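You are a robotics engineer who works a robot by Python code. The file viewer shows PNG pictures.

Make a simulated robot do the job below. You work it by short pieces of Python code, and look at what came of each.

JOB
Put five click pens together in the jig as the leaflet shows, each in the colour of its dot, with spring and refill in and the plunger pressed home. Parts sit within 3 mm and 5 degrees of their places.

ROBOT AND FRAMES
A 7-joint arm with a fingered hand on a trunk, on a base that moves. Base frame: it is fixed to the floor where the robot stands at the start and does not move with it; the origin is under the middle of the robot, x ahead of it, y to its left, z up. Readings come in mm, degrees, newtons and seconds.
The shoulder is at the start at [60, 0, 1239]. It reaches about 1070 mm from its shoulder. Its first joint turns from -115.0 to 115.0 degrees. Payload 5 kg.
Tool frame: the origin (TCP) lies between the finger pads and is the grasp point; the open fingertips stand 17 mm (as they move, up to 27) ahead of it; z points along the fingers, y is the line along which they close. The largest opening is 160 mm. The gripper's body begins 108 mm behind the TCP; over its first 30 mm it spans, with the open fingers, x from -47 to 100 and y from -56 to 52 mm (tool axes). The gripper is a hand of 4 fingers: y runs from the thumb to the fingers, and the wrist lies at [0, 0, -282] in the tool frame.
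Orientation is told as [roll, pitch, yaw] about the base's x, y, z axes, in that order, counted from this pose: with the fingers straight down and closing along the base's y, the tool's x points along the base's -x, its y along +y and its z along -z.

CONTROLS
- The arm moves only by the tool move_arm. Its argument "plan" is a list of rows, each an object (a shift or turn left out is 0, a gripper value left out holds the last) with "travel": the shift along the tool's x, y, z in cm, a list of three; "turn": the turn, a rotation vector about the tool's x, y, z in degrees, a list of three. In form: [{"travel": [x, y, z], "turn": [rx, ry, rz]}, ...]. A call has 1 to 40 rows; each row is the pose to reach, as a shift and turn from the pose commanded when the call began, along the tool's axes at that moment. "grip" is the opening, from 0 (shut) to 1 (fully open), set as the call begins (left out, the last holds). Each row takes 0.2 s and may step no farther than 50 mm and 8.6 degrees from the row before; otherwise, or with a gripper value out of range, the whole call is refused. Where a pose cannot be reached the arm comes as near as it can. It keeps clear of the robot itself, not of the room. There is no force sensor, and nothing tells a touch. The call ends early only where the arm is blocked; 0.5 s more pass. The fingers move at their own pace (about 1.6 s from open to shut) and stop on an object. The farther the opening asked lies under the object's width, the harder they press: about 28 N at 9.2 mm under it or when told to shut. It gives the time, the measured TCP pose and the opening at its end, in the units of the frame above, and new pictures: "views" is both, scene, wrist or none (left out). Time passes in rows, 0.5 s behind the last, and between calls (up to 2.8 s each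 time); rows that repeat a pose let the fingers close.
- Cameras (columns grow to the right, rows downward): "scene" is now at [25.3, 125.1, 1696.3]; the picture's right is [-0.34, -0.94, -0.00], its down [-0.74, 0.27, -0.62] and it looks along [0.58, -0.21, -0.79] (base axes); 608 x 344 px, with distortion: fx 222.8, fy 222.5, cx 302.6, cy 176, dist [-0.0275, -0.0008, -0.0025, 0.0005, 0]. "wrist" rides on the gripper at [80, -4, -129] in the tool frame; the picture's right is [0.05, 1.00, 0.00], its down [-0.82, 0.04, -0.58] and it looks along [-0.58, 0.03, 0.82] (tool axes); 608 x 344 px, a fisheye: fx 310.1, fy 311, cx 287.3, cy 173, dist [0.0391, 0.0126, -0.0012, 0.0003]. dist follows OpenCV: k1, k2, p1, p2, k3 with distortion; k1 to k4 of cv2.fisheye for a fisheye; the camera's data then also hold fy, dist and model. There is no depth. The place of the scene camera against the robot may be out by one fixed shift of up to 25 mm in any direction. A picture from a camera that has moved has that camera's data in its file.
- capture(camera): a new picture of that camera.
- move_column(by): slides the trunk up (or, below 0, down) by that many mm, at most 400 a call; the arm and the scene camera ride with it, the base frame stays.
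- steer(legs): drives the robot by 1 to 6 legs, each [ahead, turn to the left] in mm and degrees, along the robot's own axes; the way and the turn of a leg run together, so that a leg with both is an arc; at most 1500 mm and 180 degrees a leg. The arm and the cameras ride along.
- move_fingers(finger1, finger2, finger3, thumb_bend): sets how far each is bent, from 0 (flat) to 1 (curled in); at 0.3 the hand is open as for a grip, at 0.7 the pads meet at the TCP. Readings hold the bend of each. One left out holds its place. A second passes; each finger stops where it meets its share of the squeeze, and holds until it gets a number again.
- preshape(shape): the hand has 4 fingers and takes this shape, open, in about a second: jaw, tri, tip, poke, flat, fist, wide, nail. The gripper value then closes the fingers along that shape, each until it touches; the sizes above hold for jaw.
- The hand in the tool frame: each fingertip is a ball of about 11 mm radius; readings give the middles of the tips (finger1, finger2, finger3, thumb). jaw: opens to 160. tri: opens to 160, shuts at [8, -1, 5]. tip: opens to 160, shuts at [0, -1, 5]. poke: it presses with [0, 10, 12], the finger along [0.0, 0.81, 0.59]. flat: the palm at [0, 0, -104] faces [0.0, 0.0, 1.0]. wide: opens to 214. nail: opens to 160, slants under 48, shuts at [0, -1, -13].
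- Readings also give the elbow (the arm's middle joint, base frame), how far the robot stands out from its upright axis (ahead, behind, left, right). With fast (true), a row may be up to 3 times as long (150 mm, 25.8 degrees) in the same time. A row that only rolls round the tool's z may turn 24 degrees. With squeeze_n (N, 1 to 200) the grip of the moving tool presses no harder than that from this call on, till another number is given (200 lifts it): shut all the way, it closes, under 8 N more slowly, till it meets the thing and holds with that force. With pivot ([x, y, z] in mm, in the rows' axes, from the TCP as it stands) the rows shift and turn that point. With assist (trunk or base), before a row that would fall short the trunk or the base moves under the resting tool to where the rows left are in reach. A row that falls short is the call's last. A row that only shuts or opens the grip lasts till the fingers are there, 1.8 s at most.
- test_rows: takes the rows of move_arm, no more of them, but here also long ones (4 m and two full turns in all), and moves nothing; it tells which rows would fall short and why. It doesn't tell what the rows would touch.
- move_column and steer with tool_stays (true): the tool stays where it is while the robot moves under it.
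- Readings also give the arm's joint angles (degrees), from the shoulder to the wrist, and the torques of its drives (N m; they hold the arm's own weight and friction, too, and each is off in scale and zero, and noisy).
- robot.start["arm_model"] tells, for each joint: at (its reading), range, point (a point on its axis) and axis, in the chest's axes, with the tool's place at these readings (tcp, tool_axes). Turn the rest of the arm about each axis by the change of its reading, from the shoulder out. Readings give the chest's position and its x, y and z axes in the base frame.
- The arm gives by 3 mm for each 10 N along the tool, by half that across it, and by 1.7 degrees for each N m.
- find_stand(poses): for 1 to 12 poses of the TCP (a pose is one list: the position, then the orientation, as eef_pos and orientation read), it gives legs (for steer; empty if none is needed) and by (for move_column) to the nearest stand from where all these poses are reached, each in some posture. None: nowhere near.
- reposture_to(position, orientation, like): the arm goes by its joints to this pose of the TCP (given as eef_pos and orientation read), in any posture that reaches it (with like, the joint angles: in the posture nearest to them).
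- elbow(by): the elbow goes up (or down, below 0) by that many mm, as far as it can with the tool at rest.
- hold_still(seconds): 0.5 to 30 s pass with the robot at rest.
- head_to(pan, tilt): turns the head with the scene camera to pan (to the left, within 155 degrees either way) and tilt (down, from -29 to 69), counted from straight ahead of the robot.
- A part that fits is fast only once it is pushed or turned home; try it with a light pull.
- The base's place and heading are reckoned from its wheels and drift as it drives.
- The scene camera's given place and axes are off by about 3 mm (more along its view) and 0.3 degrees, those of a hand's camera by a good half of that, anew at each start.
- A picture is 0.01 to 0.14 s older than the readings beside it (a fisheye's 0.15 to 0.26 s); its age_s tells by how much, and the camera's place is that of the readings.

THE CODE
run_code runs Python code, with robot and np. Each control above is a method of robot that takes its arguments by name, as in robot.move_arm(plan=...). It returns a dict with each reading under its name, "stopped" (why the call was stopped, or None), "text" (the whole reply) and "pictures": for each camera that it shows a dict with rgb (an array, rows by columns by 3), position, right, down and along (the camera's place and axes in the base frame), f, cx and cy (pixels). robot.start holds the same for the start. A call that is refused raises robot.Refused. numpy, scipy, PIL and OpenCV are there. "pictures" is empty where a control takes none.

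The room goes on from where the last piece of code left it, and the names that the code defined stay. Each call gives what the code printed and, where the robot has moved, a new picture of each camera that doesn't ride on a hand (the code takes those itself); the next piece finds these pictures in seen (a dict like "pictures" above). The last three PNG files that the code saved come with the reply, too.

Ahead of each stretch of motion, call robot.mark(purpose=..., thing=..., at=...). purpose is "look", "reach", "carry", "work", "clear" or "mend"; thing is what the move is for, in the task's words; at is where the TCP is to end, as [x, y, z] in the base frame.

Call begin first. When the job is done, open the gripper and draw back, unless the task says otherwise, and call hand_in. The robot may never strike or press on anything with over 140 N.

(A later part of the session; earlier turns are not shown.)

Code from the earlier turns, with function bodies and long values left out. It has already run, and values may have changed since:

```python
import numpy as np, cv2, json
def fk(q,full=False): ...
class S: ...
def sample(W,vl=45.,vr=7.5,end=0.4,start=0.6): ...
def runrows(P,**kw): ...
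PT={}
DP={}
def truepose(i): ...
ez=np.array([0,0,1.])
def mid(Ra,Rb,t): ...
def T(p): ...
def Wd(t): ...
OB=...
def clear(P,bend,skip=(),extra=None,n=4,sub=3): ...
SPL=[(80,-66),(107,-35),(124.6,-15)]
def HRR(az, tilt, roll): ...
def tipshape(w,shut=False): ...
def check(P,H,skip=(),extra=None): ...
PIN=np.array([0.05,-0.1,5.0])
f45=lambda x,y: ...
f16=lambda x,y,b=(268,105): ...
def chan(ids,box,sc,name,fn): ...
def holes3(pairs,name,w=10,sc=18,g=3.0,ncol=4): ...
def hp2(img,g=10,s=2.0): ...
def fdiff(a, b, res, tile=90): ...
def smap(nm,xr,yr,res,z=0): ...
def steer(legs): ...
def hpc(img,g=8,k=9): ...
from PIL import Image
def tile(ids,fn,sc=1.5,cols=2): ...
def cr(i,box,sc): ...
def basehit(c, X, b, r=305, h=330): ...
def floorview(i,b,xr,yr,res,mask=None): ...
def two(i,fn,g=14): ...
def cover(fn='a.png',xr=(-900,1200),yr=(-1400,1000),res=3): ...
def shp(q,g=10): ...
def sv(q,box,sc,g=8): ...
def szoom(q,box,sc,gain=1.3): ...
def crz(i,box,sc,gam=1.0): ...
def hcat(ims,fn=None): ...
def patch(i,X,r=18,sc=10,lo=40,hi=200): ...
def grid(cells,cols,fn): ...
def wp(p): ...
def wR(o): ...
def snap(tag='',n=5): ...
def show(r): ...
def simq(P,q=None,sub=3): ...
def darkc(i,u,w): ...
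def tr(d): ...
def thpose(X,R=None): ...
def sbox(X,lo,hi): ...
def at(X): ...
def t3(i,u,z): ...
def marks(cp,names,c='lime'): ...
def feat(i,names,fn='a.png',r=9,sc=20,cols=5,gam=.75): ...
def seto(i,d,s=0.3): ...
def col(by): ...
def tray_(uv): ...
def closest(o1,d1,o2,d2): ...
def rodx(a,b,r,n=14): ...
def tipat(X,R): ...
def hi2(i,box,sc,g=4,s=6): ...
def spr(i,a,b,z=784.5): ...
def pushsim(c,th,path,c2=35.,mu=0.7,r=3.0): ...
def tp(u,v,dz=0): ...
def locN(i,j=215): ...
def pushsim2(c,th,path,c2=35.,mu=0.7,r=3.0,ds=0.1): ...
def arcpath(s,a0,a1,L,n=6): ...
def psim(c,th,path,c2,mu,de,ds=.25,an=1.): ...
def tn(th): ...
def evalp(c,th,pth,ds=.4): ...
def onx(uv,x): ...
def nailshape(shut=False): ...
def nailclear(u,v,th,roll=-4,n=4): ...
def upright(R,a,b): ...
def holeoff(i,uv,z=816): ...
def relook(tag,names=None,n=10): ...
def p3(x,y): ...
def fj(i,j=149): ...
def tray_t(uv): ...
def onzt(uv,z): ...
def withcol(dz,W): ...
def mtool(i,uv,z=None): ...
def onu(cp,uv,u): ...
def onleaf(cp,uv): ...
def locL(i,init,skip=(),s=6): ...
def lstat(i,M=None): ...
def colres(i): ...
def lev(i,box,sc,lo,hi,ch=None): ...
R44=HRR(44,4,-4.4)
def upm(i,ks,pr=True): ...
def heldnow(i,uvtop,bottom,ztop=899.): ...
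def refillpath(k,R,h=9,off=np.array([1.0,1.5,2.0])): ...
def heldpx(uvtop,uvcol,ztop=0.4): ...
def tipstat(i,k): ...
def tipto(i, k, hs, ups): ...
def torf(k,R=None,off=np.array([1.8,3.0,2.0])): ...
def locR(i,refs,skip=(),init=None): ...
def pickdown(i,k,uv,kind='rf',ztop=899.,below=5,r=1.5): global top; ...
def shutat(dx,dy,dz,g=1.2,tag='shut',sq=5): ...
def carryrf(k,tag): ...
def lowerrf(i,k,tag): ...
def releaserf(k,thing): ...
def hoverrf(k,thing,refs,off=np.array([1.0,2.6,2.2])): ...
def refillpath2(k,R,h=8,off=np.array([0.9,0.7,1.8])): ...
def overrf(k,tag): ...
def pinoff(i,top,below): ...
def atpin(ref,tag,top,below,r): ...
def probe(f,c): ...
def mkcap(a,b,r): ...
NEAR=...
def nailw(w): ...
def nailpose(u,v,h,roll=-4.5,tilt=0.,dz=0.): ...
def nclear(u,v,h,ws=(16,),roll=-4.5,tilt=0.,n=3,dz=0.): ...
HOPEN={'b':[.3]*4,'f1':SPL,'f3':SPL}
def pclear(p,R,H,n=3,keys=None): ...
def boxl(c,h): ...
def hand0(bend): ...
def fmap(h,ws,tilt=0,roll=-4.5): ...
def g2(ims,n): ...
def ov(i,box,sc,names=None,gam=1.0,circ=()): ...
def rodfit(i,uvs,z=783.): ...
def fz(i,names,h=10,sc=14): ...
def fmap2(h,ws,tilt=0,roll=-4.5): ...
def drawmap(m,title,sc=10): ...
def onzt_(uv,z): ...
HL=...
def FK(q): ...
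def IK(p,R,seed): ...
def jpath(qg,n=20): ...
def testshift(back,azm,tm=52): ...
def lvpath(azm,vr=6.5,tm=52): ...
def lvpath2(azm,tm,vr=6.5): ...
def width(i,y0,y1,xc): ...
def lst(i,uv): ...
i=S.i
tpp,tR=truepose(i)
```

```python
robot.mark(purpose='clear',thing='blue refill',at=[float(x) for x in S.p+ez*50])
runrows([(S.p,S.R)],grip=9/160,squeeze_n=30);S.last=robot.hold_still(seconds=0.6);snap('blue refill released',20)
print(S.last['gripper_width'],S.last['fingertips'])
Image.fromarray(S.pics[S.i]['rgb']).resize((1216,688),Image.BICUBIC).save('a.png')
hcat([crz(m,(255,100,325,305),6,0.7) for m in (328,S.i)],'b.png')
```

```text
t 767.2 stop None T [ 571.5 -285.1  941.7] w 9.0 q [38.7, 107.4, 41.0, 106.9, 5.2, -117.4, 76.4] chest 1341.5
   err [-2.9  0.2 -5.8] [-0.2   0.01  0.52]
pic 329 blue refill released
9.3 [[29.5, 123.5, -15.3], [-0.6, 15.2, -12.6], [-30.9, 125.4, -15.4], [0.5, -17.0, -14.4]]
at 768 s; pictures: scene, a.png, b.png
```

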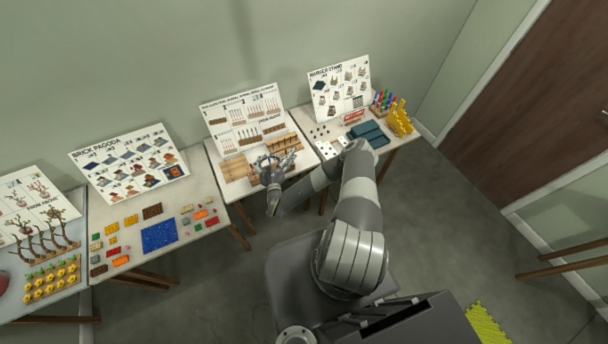

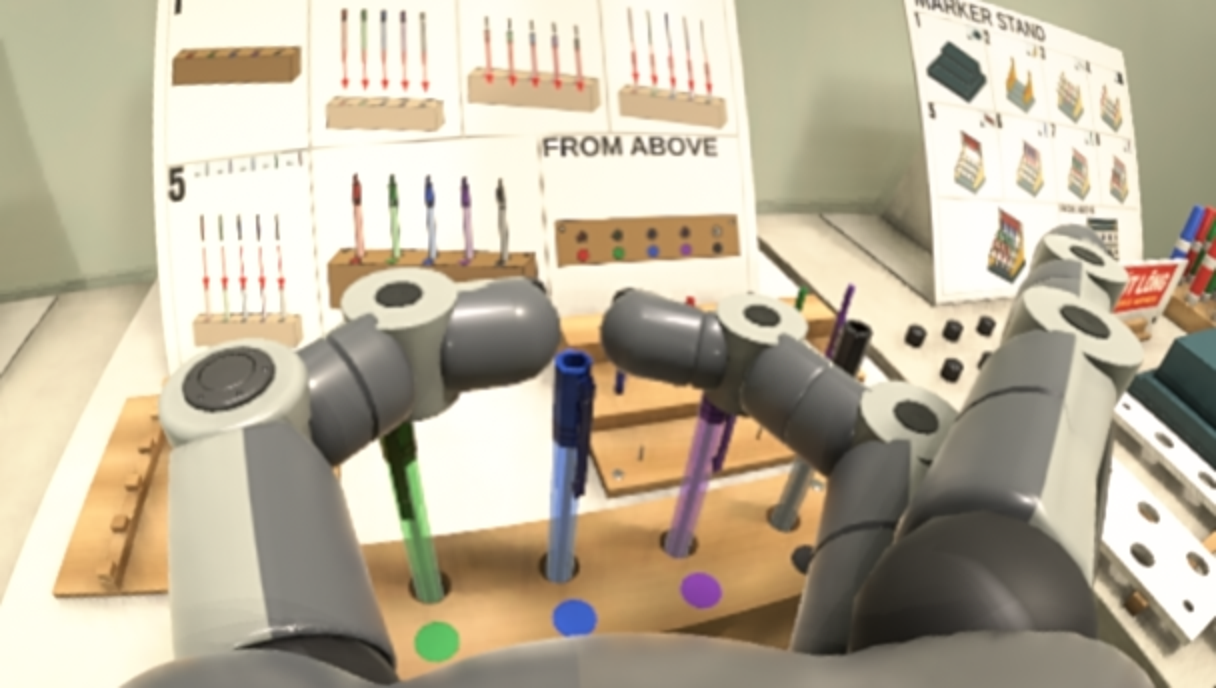

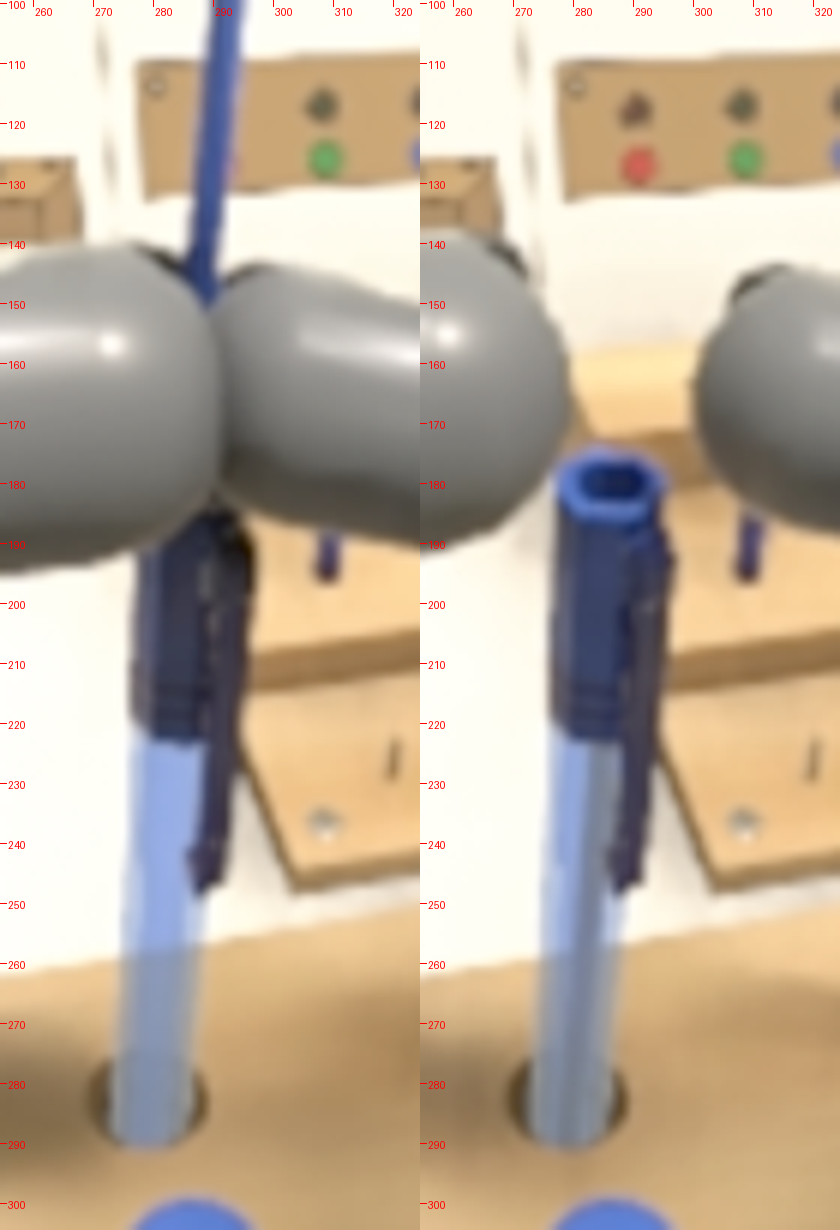

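```python
crz(285,(0,0,608,344),3,0.9).save('a.png')
crz(267,(0,0,608,344),3,0.9).save('b.png')
hcat([crz(325,(80,0,300,220),7,0.9)],'c.png')
for k in range(5): print(k,T(PT['pl%dt'%k]).round(1),T(PT['pl%db'%k]).round(1))
print(OB.keys())
```

```text
0 [ 699.8 -350.7  857.7] [ 699.  -350.4  801.3]
1 [ 699.6 -386.7  857.7] [ 699.2 -386.5  801.2]
2 [ 699.6 -422.7  857.6] [ 699.1 -422.3  801.3]
3 [ 699.3 -458.4  857.7] [ 699.2 -458.3  801.3]
4 [ 699.3 -494.8  857.7] [ 699.1 -494.5  801.3]
dict_keys(['table', 'jig', 'tray', 'rack1', 'rack2', 'rack3', 'pl0', 'pl1', 'pl2', 'pl3', 'pl4', 'bar2', 'bar4', 'bar0', 'bar3', 'bar1', 'leaflet', 'ntable', 'plate1', 'plate2', 'plate3', 'railB', 'railF', 'spine', 'teal', 'teal2', 'teal3', 'knob00', 'knob01', 'knob02', 'knob10', 'knob11', 'knob12', 'sign', 'rib1', 'rib2', 'peg0', 'peg1', 'peg2', 'peg3', 'peg4'])
at 768 s; pictures: a.png, b.png, c.png
```

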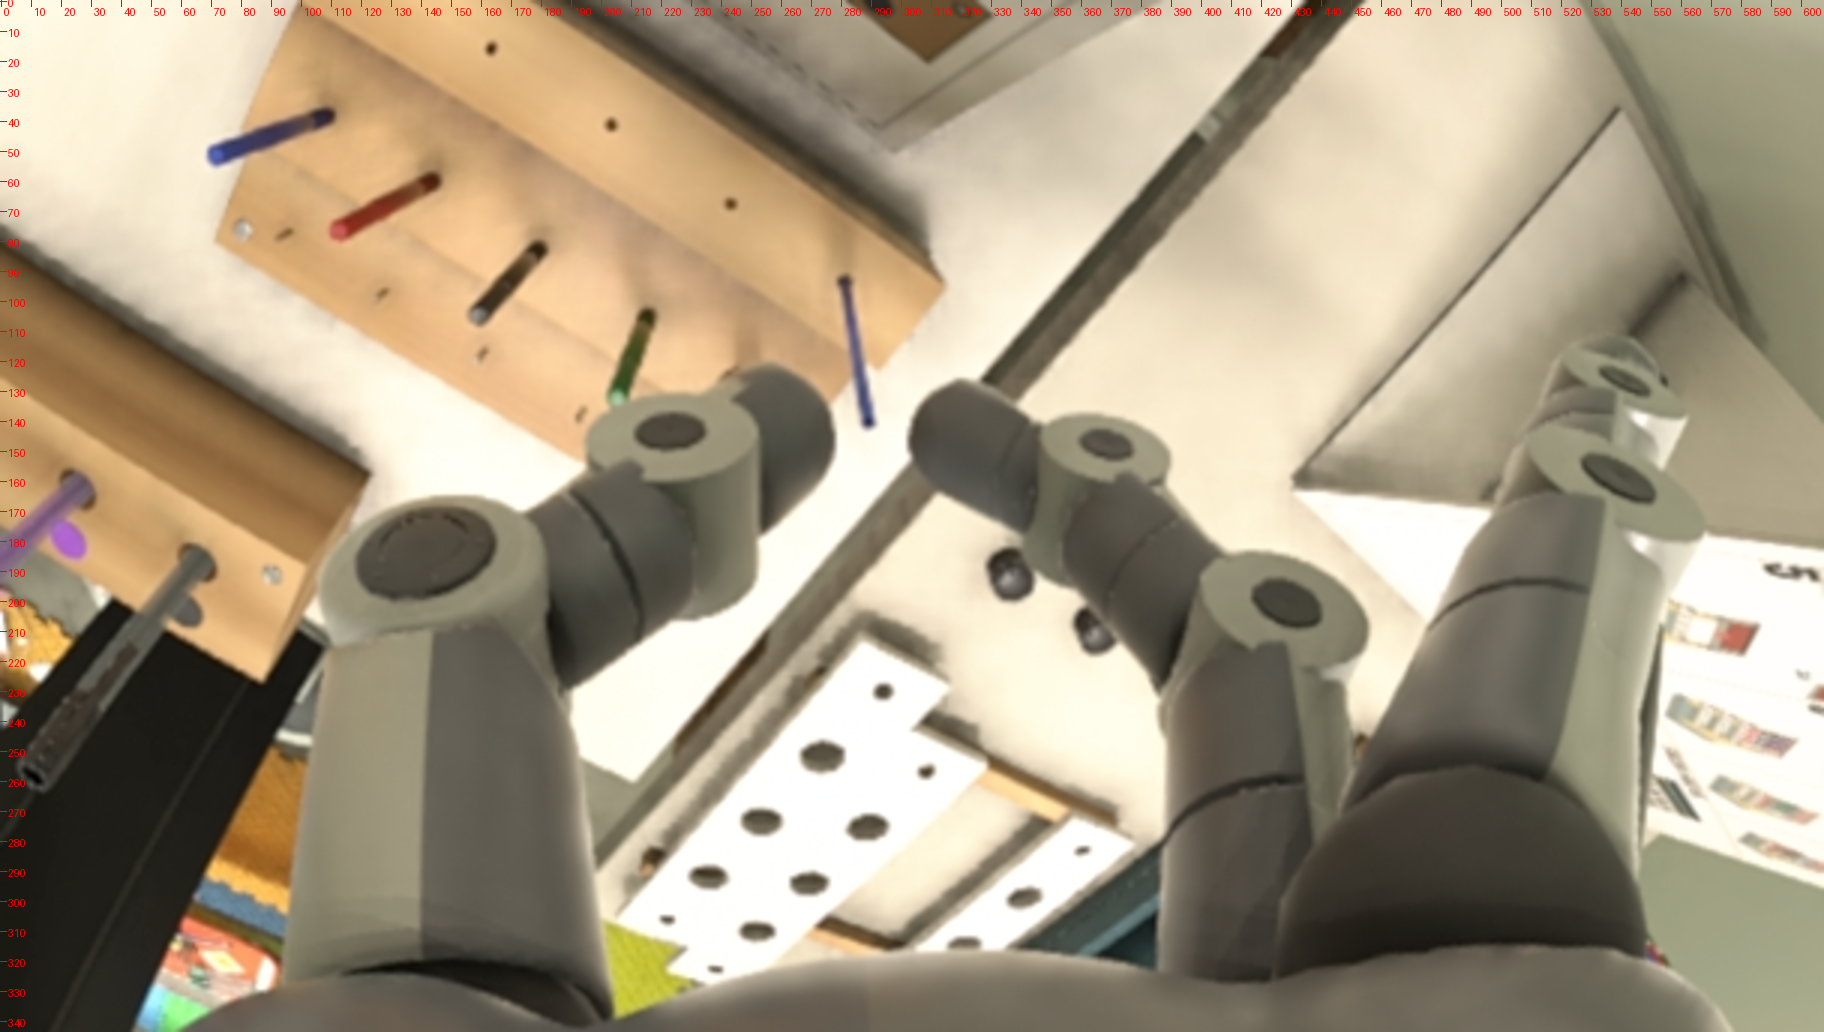

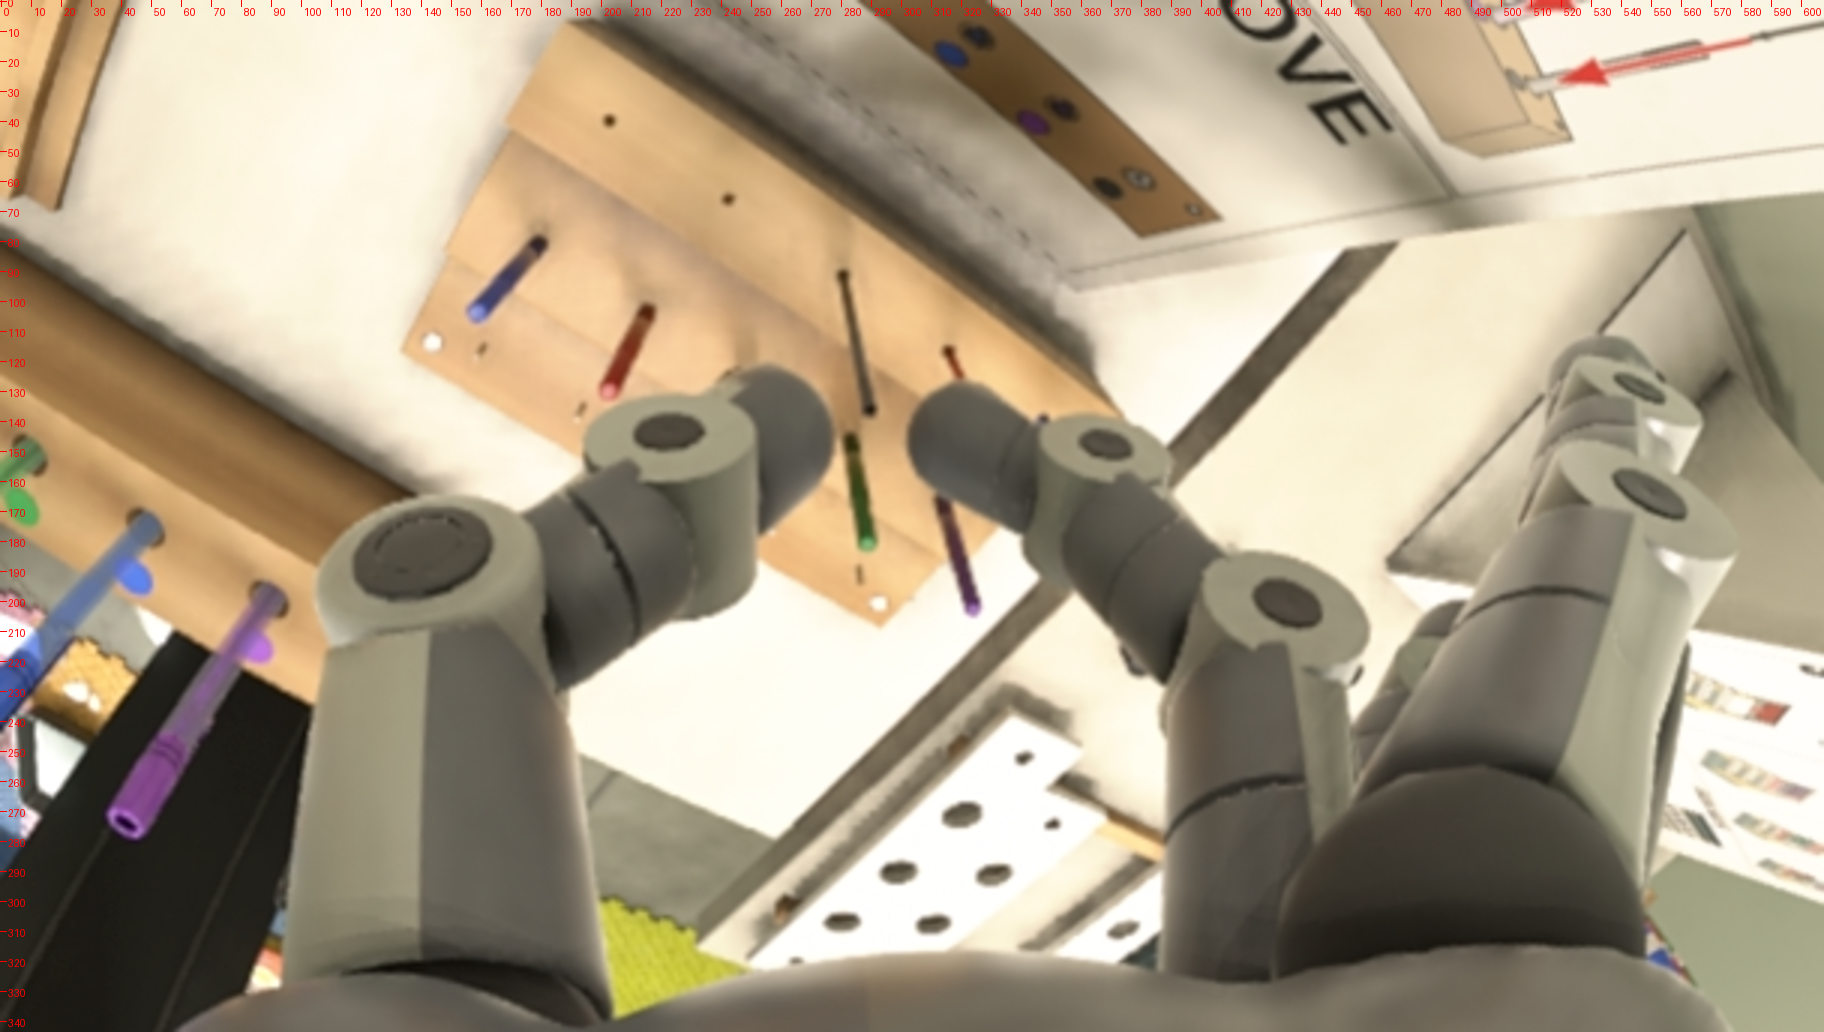

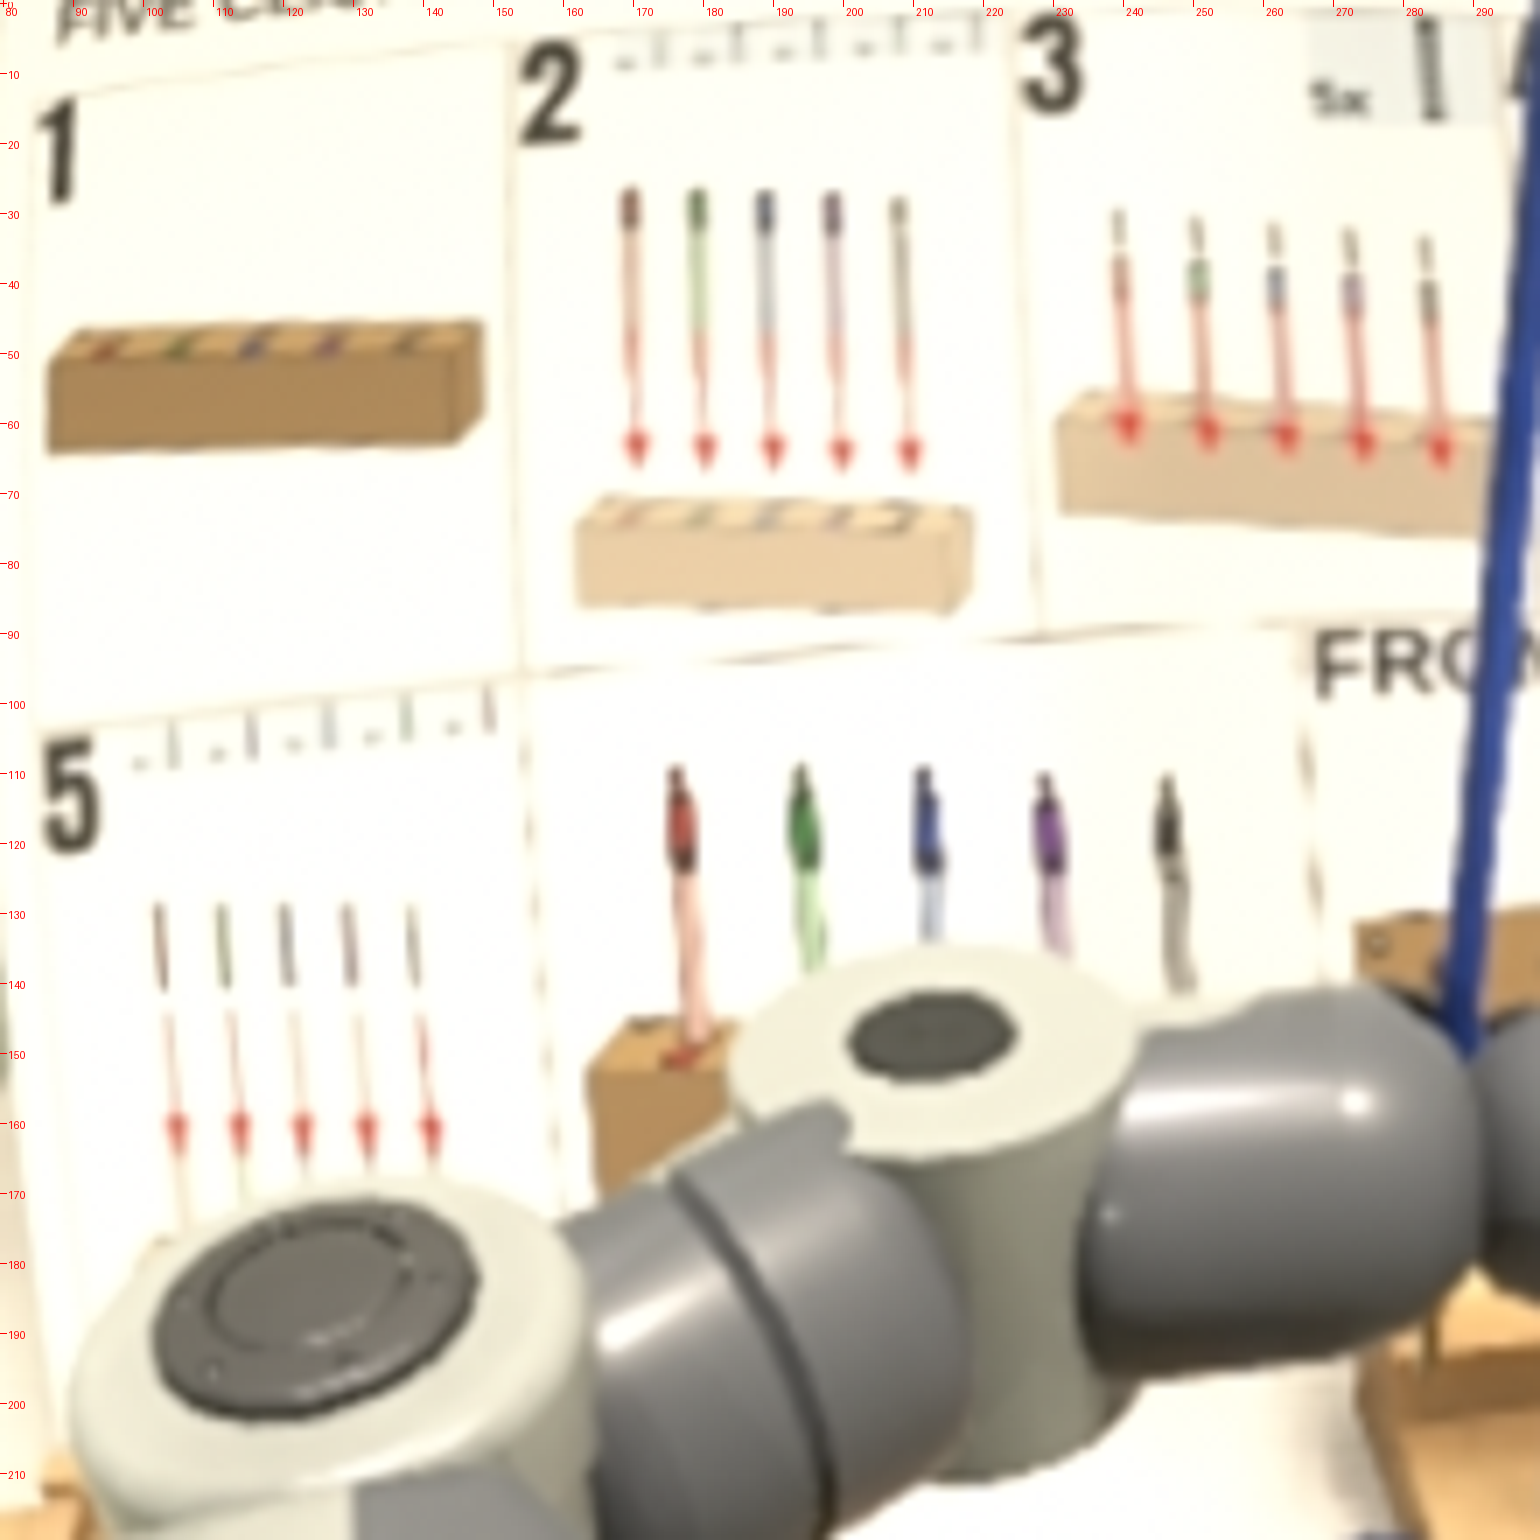

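```python
for i in (251,254,255,260,267,275,281,285,289,324,329):
    q=np.array(S.pics[i]['q'],float);pp,RR=fk(q)
    print(i,S.pics[i]['tag'],q.round(),'chest z ~',round(S.pics[i]['eef'][2]-pp[2],1),'T',T(S.pics[i]['eef']).round(),DP[i].round(2) if i in DP else None)
for k in range(5):
    for R,nm in ((R44,'R44'),(HRR(54,4,-4.4),'54'),(HRR(34,4,-4.4),'34')):
        p=PT['pl%dt'%k]-5*ez-R@PIN
        print(k,nm,pclear(p,R,tipshape(14),3,[x for x in OB if x!='pl%d'%k]),pclear(p,R,tipshape(5,True),2,[x for x in OB if x!='pl%d'%k]))
```

```text
251 hover rf0 [ 25.  61.  42.  85. -67.  56.  68.] chest z ~ 1251.7 T [ 742. -351.  917.] [ 1.05  3.11  0.72 -0.18  0.1   0.07]
254 rf over green [ 33.  32.  56. 120. -56.  51.  83.] chest z ~ 1251.7 T [ 569. -240. 1043.] [-0.72  1.52  1.7  -0.13 -0.05 -0.03]
255 rf in green a [ 30.  33.  53. 120. -59.  49.  88.] chest z ~ 1250.9 T [ 568. -237. 1028.] [-1.44  0.64  2.43 -0.1   0.01 -0.18]
260 hover rf1 [ 29.  56.  44.  85. -63.  61.  60.] chest z ~ 1191.1 T [ 738. -389.  916.] [-0.18  0.61  0.46  0.06  0.23  0.15]
267 hover rf2 [ 33.  54.  46.  82. -62.  66.  53.] chest z ~ 1152.0 T [ 740. -425.  914.] [ 1.24  0.78  1.31 -0.05  0.04  0.11]
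275 hover rf3 [ 35.  55.  46.  80. -62.  66.  49.] chest z ~ 1150.8 T [ 739. -460.  915.] [ 0.33  1.17  1.16 -0.04  0.01  0.14]
281 rf over red [ 25.  33.  55. 118. -59.  54.  91.] chest z ~ 1250.4 T [ 563. -191. 1040.] [-0.53  1.89  1.03  0.05 -0.21 -0.04]
285 hover rf4 [ 37.  56.  45.  78. -62.  67.  44.] chest z ~ 1154.4 T [ 740. -495.  912.] [ 1.79  1.45  0.87 -0.06  0.1   0.07]
289 rf over blue [ 38.  31.  55. 121. -57.  50.  80.] chest z ~ 1253.1 T [ 564. -284. 1042.] [-0.88  1.25  1.67 -0.03 -0.03  0.1 ]
324 backed with refill [ 23.  55.  35. 103. -63.  46. 108.] chest z ~ 1358.8 T [ 499. -305.  982.] None
329 blue refill released [  39.  107.   41.  107.    5. -117.   76.] chest z ~ 1342.1 T [ 571. -285.  942.] None
0 R44 [(6.9, 'pl1', 'f2tip'), (27.7, 'leaflet', 'f1tip'), (29.1, 'rack3', 'f2tip')] [(7.7, 'pl1', 'f2tip'), (19.5, 'pl3', 'f3tip')]
0 54 [(11.2, 'pl1', 'f2tip'), (16.0, 'leaflet', 'f1tip'), (28.4, 'rack3', 'f2tip')] [(11.5, 'pl1', 'f2tip'), (19.4, 'leaflet', 'f1tip')]
0 34 [(2.8, 'pl1', 'f2tip'), (23.5, 'pl3', 'f3tip'), (24.1, 'pl4', 'f3tip')] [(2.0, 'pl3', 'f3tip'), (3.9, 'pl1', 'f2tip')]
1 R44 [(5.9, 'pl0', 'thtip'), (6.9, 'pl2', 'f2tip'), (27.8, 'leaflet', 'f1tip')] [(7.1, 'pl0', 'thtip'), (7.7, 'pl2', 'f2tip')]
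1 54 [(10.2, 'pl0', 'thtip'), (11.2, 'pl2', 'f2tip'), (16.1, 'leaflet', 'f1tip')] [(10.8, 'pl0', 'thtip'), (11.5, 'pl2', 'f2tip')]
1 34 [(1.6, 'pl0', 'thtip'), (2.8, 'pl2', 'f2tip'), (23.3, 'pl4', 'f3tip')] [(1.9, 'pl4', 'f3tip'), (3.4, 'pl0', 'thtip')]
2 R44 [(6.0, 'pl1', 'thtip'), (6.9, 'pl3', 'f2tip'), (27.9, 'leaflet', 'f1tip')] [(7.1, 'pl1', 'thtip'), (7.7, 'pl3', 'f2tip')]
2 54 [(10.2, 'pl1', 'thtip'), (11.2, 'pl3', 'f2tip'), (16.1, 'leaflet', 'f1tip')] [(10.8, 'pl1', 'thtip'), (11.5, 'pl3', 'f2tip')]
2 34 [(1.7, 'pl1', 'thtip'), (2.7, 'pl3', 'f2tip'), (28.3, 'pl0', 'thmid')] [(3.4, 'pl1', 'thtip'), (3.9, 'pl3', 'f2tip')]
3 R44 [(6.0, 'pl2', 'thtip'), (6.9, 'pl4', 'f2tip'), (28.1, 'leaflet', 'f1tip')] [(7.0, 'pl2', 'thtip'), (7.7, 'pl4', 'f2tip')]
3 54 [(10.2, 'pl2', 'thtip'), (11.2, 'pl4', 'f2tip'), (16.4, 'leaflet', 'f1tip')] [(10.8, 'pl2', 'thtip'), (11.5, 'pl4', 'f2tip')]
3 34 [(1.6, 'pl2', 'thtip'), (2.7, 'pl4', 'f2tip'), (28.2, 'pl1', 'thmid')] [(3.3, 'pl2', 'thtip'), (4.0, 'pl4', 'f2tip')]
4 R44 [(6.1, 'pl3', 'thtip'), (29.3, 'rack3', 'f2tip'), (33.9, 'pl2', 'thmid')] [(7.3, 'pl3', 'thtip'), (29.9, 'rack3', 'f2tip')]
4 54 [(10.4, 'pl3', 'thtip'), (28.6, 'rack3', 'f2tip'), (30.4, 'leaflet', 'f1tip')] [(11.0, 'pl3', 'thtip'), (21.8, 'leaflet', 'f1tip')]
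4 34 [(1.8, 'pl3', 'thtip'), (28.4, 'pl2', 'thmid'), (30.2, 'rack3', 'f2tip')] [(3.5, 'pl3', 'thtip'), (30.4, 'pl2', 'thmid')]
at 768 s; pictures: none, as the robot has not moved
```

```python
S.off=np.array([-3.,0,-5]);a=T(S.p);print(a)
best=[]
for mids in ([(22,70,0),(45,42,0)],[(25,68,0),(46,40,0)],[(18,72,0),(40,48,0)],[(28,70,0),(50,42,0)]):
  for ue in (545,560,575):
    W=[(S.p+ez*25,S.R),(S.p+ez*52,mid(S.R,HRR(*mids[0]),.12)),(Wd([574,-292,1003]),HRR(*mids[0])),(Wd([(574+ue)/2,-312,1000]),HRR(*mids[1])),(Wd([ue,-340,985]),R44)]
    P=sample(W,vl=35,vr=6.5,start=0.4,end=0.4);Q=simq(P);st=np.abs(np.diff(np.vstack([S.last['joint angles'],Q]),axis=0)).max(0)
    print(mids,ue,len(P),st.round(1),Q[-1].round(),Q.min(0).round(),Q.max(0).round())
print([j['range'] for j in robot.start['arm_model']['joints']] if 'joints' in robot.start['arm_model'] else robot.start['arm_model'])
```

```text
[ 574.33 -285.83  947.5 ]
[(22, 70, 0), (45, 42, 0)] 545 20 [12.8  7.  12.5  5.9 22.6  9.5 23. ] [ -20.   52.  -26.   99. -132.  -37.  209.] [ -20.   46.  -26.   99. -132. -118.   73.] [ 41. 106.  43. 123.   8. -13. 209.]
[(22, 70, 0), (45, 42, 0)] 560 20 [12.6  7.  12.5  5.9 22.1  9.7 24.7] [ -20.   53.  -26.   96. -133.  -39.  211.] [ -20.   47.  -26.   96. -133. -118.   73.] [ 41. 106.  43. 123.   8. -14. 211.]
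[(22, 70, 0), (45, 42, 0)] 575 20 [12.4  7.  12.3  5.9 21.1  9.8 25.7] [ -20.   55.  -26.   93. -133.  -40.  214.] [ -20.   47.  -26.   93. -133. -118.   73.] [ 41. 106.  43. 123.   8. -15. 214.]
[(25, 68, 0), (46, 40, 0)] 545 20 [12.1  7.  11.7  6.1 21.5  9.4 23.2] [ -20.   52.  -26.   99. -132.  -37.  209.] [ -20.   46.  -26.   99. -132. -118.   73.] [ 41. 106.  42. 123.   8. -14. 209.]
[(25, 68, 0), (46, 40, 0)] 560 20 [12.   7.  11.8  6.1 20.9  9.4 24.4] [ -20.   53.  -26.   96. -133.  -39.  212.] [ -20.   47.  -26.   96. -133. -118.   73.] [ 41. 106.  42. 123.   8. -15. 212.]
[(25, 68, 0), (46, 40, 0)] 575 20 [11.9  7.  11.8  6.1 20.   9.4 25. ] [ -20.   55.  -26.   93. -133.  -40.  214.] [ -20.   47.  -26.   93. -133. -118.   73.] [ 41. 106.  42. 123.   8. -16. 214.]
[(18, 72, 0), (40, 48, 0)] 545 19 [ 5.7  7.1 10.3  6.1 11.7 17.7  6.4] [ 30.  58.  41.  99. -72.  47.  79.] [  30.   53.   25.   99.  -77. -118.   73.] [ 44. 106.  44. 124.   8.  47. 102.]
[(18, 72, 0), (40, 48, 0)] 560 19 [ 5.8  7.1 11.   6.1 14.  18.7  7.1] [ 30.  60.  43.  96. -73.  50.  77.] [  30.   54.   25.   96.  -79. -118.   73.] [ 45. 106.  46. 124.   8.  50. 103.]
[(18, 72, 0), (40, 48, 0)] 575 19 [ 4.7  7.1  9.9  6.1 17.2 18.1 10.8] [ 30.  62.  44.  93. -74.  52.  75.] [  30.   55.   26.   93.  -80. -118.   73.] [ 46. 106.  48. 124.   8.  52. 105.]
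[(28, 70, 0), (50, 42, 0)] 545 20 [ 9.6  7.   8.9  6.3 12.6  8.9 14.6] [ -22.   53.  -28.   99. -129.  -38.  208.] [ -22.   46.  -28.   99. -129. -118.   73.] [ 41. 106.  42. 122.   7. -25. 208.]
[(28, 70, 0), (50, 42, 0)] 560 20 [ 9.3  7.   8.7  6.3 13.1  8.9 14.6] [ -22.   54.  -28.   96. -130.  -40.  210.] [ -22.   47.  -28.   96. -130. -118.   73.] [ 41. 106.  42. 122.   7. -26. 210.]
[(28, 70, 0), (50, 42, 0)] 575 20 [ 9.1  7.   8.6  6.3 13.6  8.9 14.9] [ -21.   55.  -28.   93. -130.  -41.  212.] [ -21.   48.  -28.   93. -130. -118.   73.] [ 41. 106.  42. 122.   7. -27. 212.]
{'at': [75.52, 35.92, -19.47, 87.07, -6.07, 69.61, 152.51], 'range': [[-112.0, 112.0], [-18.0, 155.0], [-147.0, 147.0], [2.0, 147.0], [-164.0, 164.0], [-164.0, 164.0], [-172.0, 172.0]], 'point': [[60.0, 0.2, -99.9], [60.0, 0.2, 0.1], [77.0, -65.7, 94.1], [111.6, -252.1, 291.5], [102.0, -379.8, 260.4], [68.8, -607.2, 123.8], [68.8, -607.2, 53.8]], 'axis': [[0.0, -0.0002, -1.0], [0.9682, 0.2501, 0.0], [0.1467, -0.5679, 0.8099], [0.9804, -0.0256, -0.1956], [-0.1241, -0.8506, -0.5109], [0.7681, -0.3994, -0.5005], [-0.0008, -0.0005, -1.0]], 'slides': [False, False, False, False, False, False, False], 'tcp': [68.6, -607.4, -157.9], 'tool_axes': [[-1.0, -0.0007, 0.0008], [-0.0007, 1.0, -0.0005], [-0.0008, -0.0005, -1.0]]}
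at 768 s; pictures: none, as the robot has not moved
```

```python
res=[]
for a1 in (0,6,12,18):
  for a2 in (16,24,32,40):
    mids=[(a1,70,0),(a2,45,0)]
    W=[(S.p+ez*25,S.R),(S.p+ez*52,mid(S.R,HRR(*mids[0]),.12)),(Wd([574,-292,1003]),HRR(*mids[0])),(Wd([566,-312,1000]),HRR(*mids[1])),(Wd([560,-340,985]),R44)]
    P=sample(W,vl=35,vr=6.5,start=0.4,end=0.4);Q=simq(P);st=np.abs(np.diff(np.vstack([S.last['joint angles'],Q]),axis=0)).max(0)
    print(mids,len(P),st.round(0),Q[-1].round(),Q.min(0).round(),Q.max(0).round())
```

```text
[(0, 70, 0), (16, 45, 0)] 18 [11.  6. 12.  6.  6. 12.  6.] [-11.  51. -14.  96.  11.  34.  25.] [ -11.   45.  -14.   96.    6. -118.   23.] [ 44. 106.  47. 127.  31.  34.  75.]
[(0, 70, 0), (24, 45, 0)] 18 [ 9.  6.  9.  6.  5. 13.  4.] [-4. 50. -5. 96. -2. 33. 36.] [  -4.   46.   -5.   96.   -2. -118.   34.] [ 45. 106.  47. 127.  22.  33.  75.]
[(0, 70, 0), (32, 45, 0)] 19 [ 8.  6.  7.  6.  6. 12.  3.] [  2.  50.   3.  96. -15.  33.  46.] [   2.   47.    3.   96.  -15. -118.   42.] [ 46. 106.  47. 127.  21.  33.  75.]
[(0, 70, 0), (40, 45, 0)] 20 [ 8.  6.  6.  6.  8. 12.  3.] [  8.  50.  11.  96. -28.  34.  55.] [   8.   49.   11.   96.  -28. -118.   47.] [ 50. 106.  47. 127.  21.  34.  75.]
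[(6, 70, 0), (16, 45, 0)] 18 [ 8.  7.  8.  6.  5. 12.  5.] [-7. 50. -9. 96.  3. 33. 31.] [  -7.   45.   -9.   96.    3. -118.   31.] [ 41. 106.  44. 127.  22.  33.  75.]
[(6, 70, 0), (24, 45, 0)] 18 [ 7.  7.  7.  6.  4. 12.  3.] [ -0.  50.   1.  96. -12.  33.  43.] [  -0.   47.    1.   96.  -12. -118.   43.] [ 41. 106.  44. 126.  14.  33.  75.]
[(6, 70, 0), (32, 45, 0)] 19 [ 6.  6.  5.  6.  6. 12.  2.] [  7.  50.  10.  96. -26.  34.  53.] [   7.   48.   10.   96.  -26. -118.   53.] [ 42. 106.  44. 126.  14.  34.  75.]
[(6, 70, 0), (40, 45, 0)] 19 [ 6.  7.  4.  6.  9. 12.  3.] [ 14.  52.  20.  96. -41.  37.  63.] [  14.   50.   20.   96.  -41. -118.   62.] [ 46. 106.  44. 126.  14.  37.  75.]
[(12, 70, 0), (16, 45, 0)] 18 [ 6.  7.  6.  6.  5. 11.  5.] [-4. 50. -4. 96. -3. 33. 37.] [  -4.   45.   -4.   96.   -3. -118.   37.] [ 41. 106.  43. 126.  15.  33.  75.]
[(12, 70, 0), (24, 45, 0)] 18 [ 5.  7.  5.  6.  4. 11.  3.] [  4.  50.   6.  96. -20.  33.  49.] [   4.   47.    6.   96.  -20. -118.   49.] [ 41. 106.  43. 126.   9.  33.  75.]
[(12, 70, 0), (32, 45, 0)] 18 [ 5.  7.  3.  6.  6. 11.  2.] [ 11.  51.  16.  96. -35.  36.  60.] [  11.   49.   16.   96.  -35. -118.   60.] [ 41. 106.  43. 125.   9.  36.  75.]
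[(12, 70, 0), (40, 45, 0)] 19 [ 5.  7.  2.  6. 10. 11.  2.] [ 21.  54.  28.  96. -54.  41.  70.] [  21.   53.   28.   96.  -54. -118.   70.] [ 43. 106.  43. 125.  10.  41.  77.]
[(18, 70, 0), (16, 45, 0)] 19 [ 5.  7.  5.  6.  4. 11.  5.] [-1. 50. -1. 96. -9. 33. 41.] [  -1.   45.   -1.   96.   -9. -118.   41.] [ 41. 106.  43. 125.  11.  33.  77.]
[(18, 70, 0), (24, 45, 0)] 18 [ 4.  7.  3.  6.  4. 11.  3.] [  7.  50.  10.  96. -26.  34.  53.] [   7.   47.   10.   96.  -26. -118.   53.] [ 41. 106.  43. 125.   8.  34.  77.]
[(18, 70, 0), (32, 45, 0)] 19 [ 3.  7.  3.  6.  5. 10.  3.] [ 15.  52.  21.  96. -43.  37.  64.] [  15.   49.   21.   96.  -43. -118.   64.] [ 41. 106.  43. 124.   8.  37.  79.]
[(18, 70, 0), (40, 45, 0)] 19 [ 4.  7.  5.  6. 10. 13.  3.] [ 26.  57.  36.  96. -65.  45.  74.] [  26.   55.   28.   96.  -65. -118.   73.] [ 41. 106.  43. 124.   8.  45.  91.]
at 768 s; pictures: none, as the robot has not moved
```

```python
mids=[(15,70,0),(33,45,0)]
W=[(S.p+ez*25,S.R),(S.p+ez*52,mid(S.R,HRR(*mids[0]),.12)),(Wd([574,-292,1003]),HRR(*mids[0])),(Wd([568,-315,1000]),HRR(*mids[1])),(Wd([566,-345,985]),R44)]
P=sample(W,vl=35,vr=6.5,start=0.4,end=0.4)
Hn={'b':[.3]*4,'f1':SPL,'f3':SPL,'f2':[(62,-53),(38,-19.5),(15.2,-12.6)],'th':[(-68,-51),(-41,-17.5),(-17,-14.4)]}
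check(P,Hn)
clear(P[2:],Hn)
print([ (round(T(p)[2]),) for p,R in P])
print(pclear(P[-1][0],R44,HOPEN,3,list(OB)))
```

```text
q range [  15.   50.   21.   95.  -43. -118.   63.] [ 41. 106.  43. 125.   8.  38.  76.] max step [ 4.1  7.1  2.3  6.3  6.5 11.3  2.3]
18 rows; nearest: [(7.3, 'bar1', 'thmid', 0), (14.6, 'bar2', 'thtip', 0), (18.9, 'bar0', 'thprox', 0), (20.9, 'bar3', 'f2tip', 0)]
every row is in reach
16 rows; nearest: [(19.5, 'bar1', 'thmid', 0), (24.8, 'bar2', 'thtip', 0), (29.4, 'bar3', 'f2mid', 0), (30.5, 'bar0', 'thprox', 0)]
[(967,), (999,), (1001,), (1002,), (1003,), (1003,), (1003,), (1002,), (1002,), (1001,), (1000,), (998,), (996,), (994,), (992,), (989,), (987,), (985,)]
[(56.0, 'bar2', 'thtip'), (61.1, 'bar1', 'thtip'), (74.7, 'bar4', 'f2tip')]
at 768 s; pictures: scene
```

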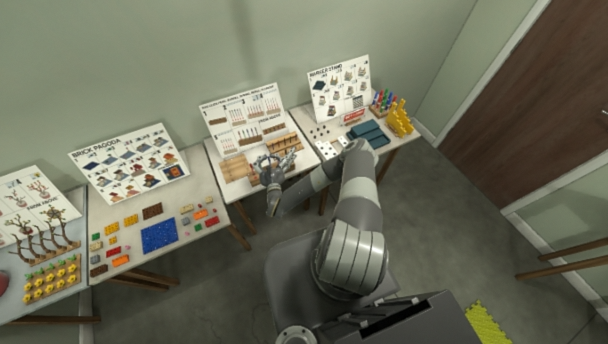

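```python
robot.mark(purpose='reach',thing='blue plunger',at=[float(x) for x in PT['pl0t']-5*ez])
runrows(P);S.last=robot.hold_still(seconds=0.5);snap('over jig after refills',15)
crz(S.i,(0,0,608,344),3,0.9).save('a.png')
```

```text
t 771.9 stop None T [ 564.  -344.9  979.6] w 9.3 q [16.5, 52.7, 22.4, 94.8, -44.0, 38.4, 63.5] chest 1341.2
   err [-2.  -0.3 -5.4] [ 0.16 -0.14  0.51]
pic 330 over jig after refills
at 772 s; pictures: scene, a.png
```

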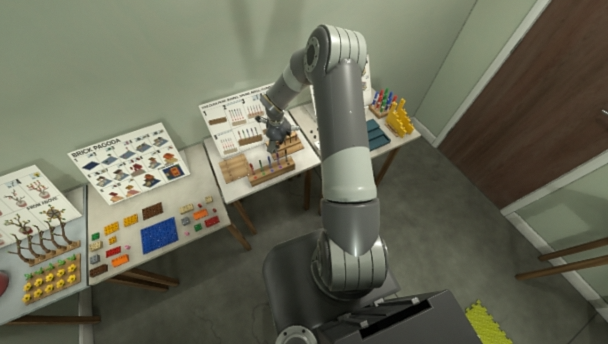

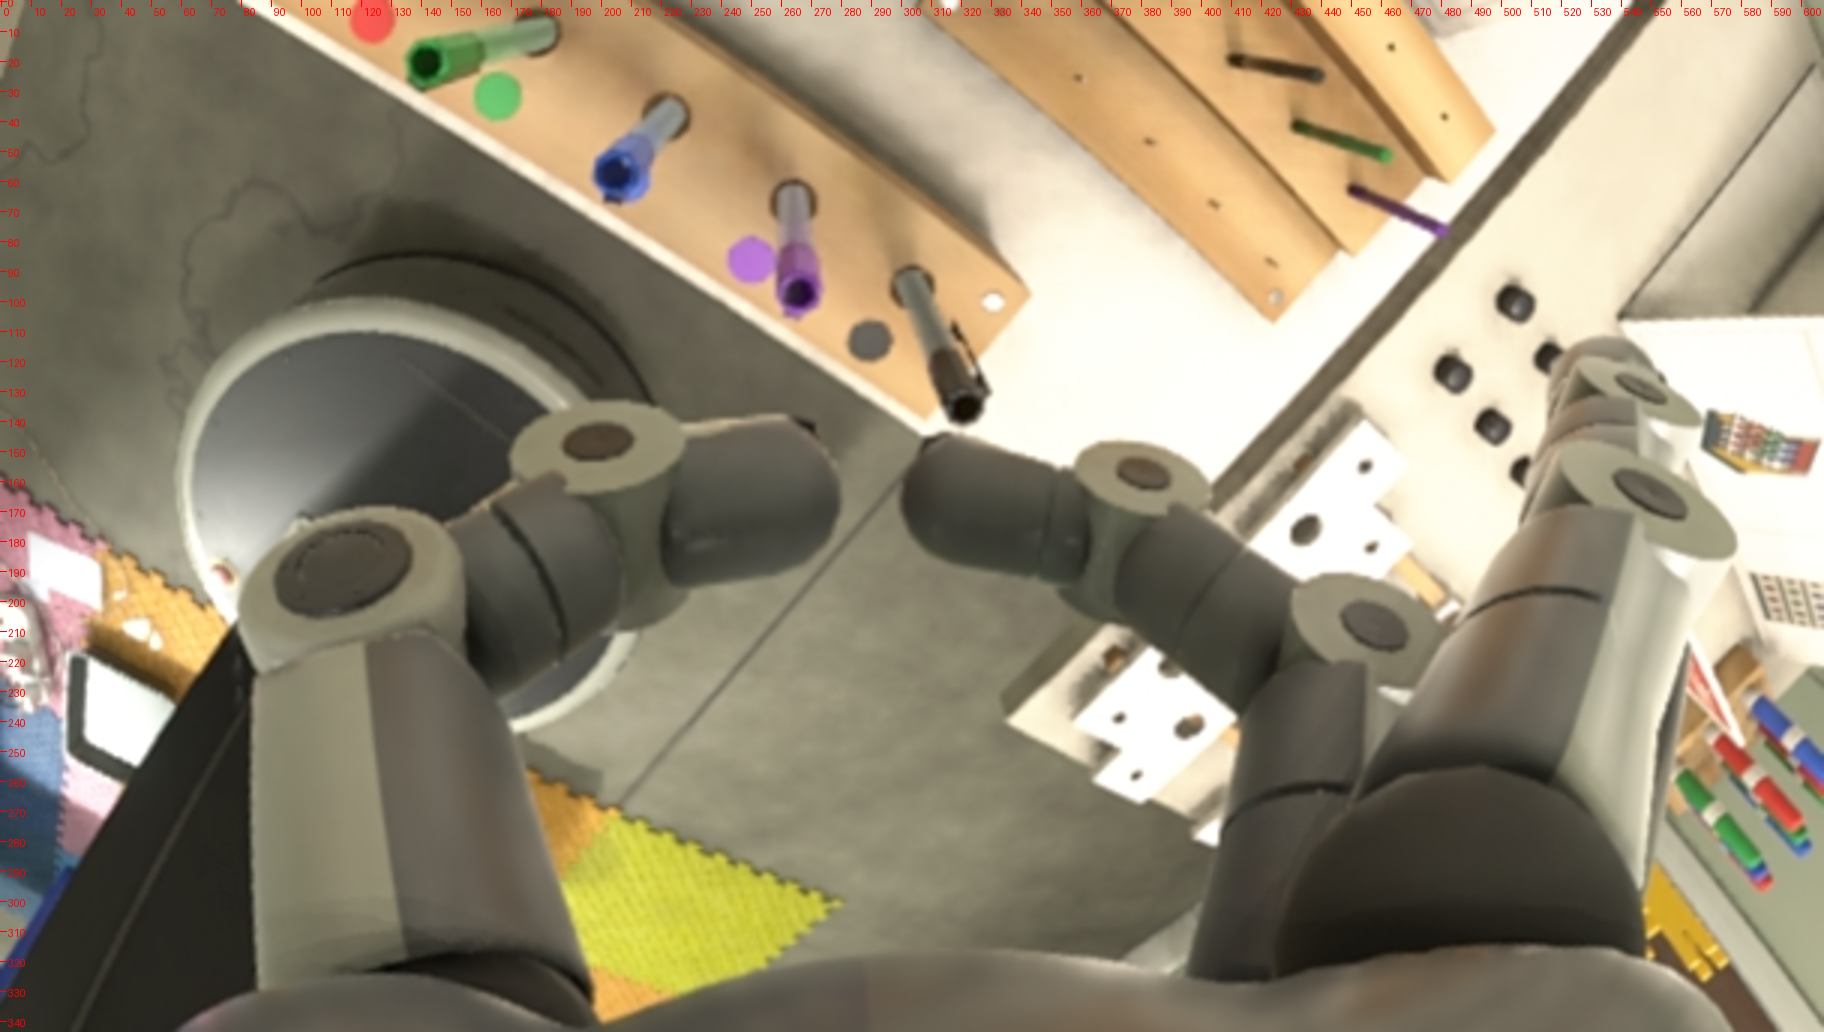

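```python
hcat([crz(251,(300,0,520,130),4,1.0),crz(260,(280,0,500,130),4,1.0)],'a.png')
crz(329,(155,70,385,160),8,1.0).save('b.png')
```

```text
at 772 s; pictures: a.png, b.png
```

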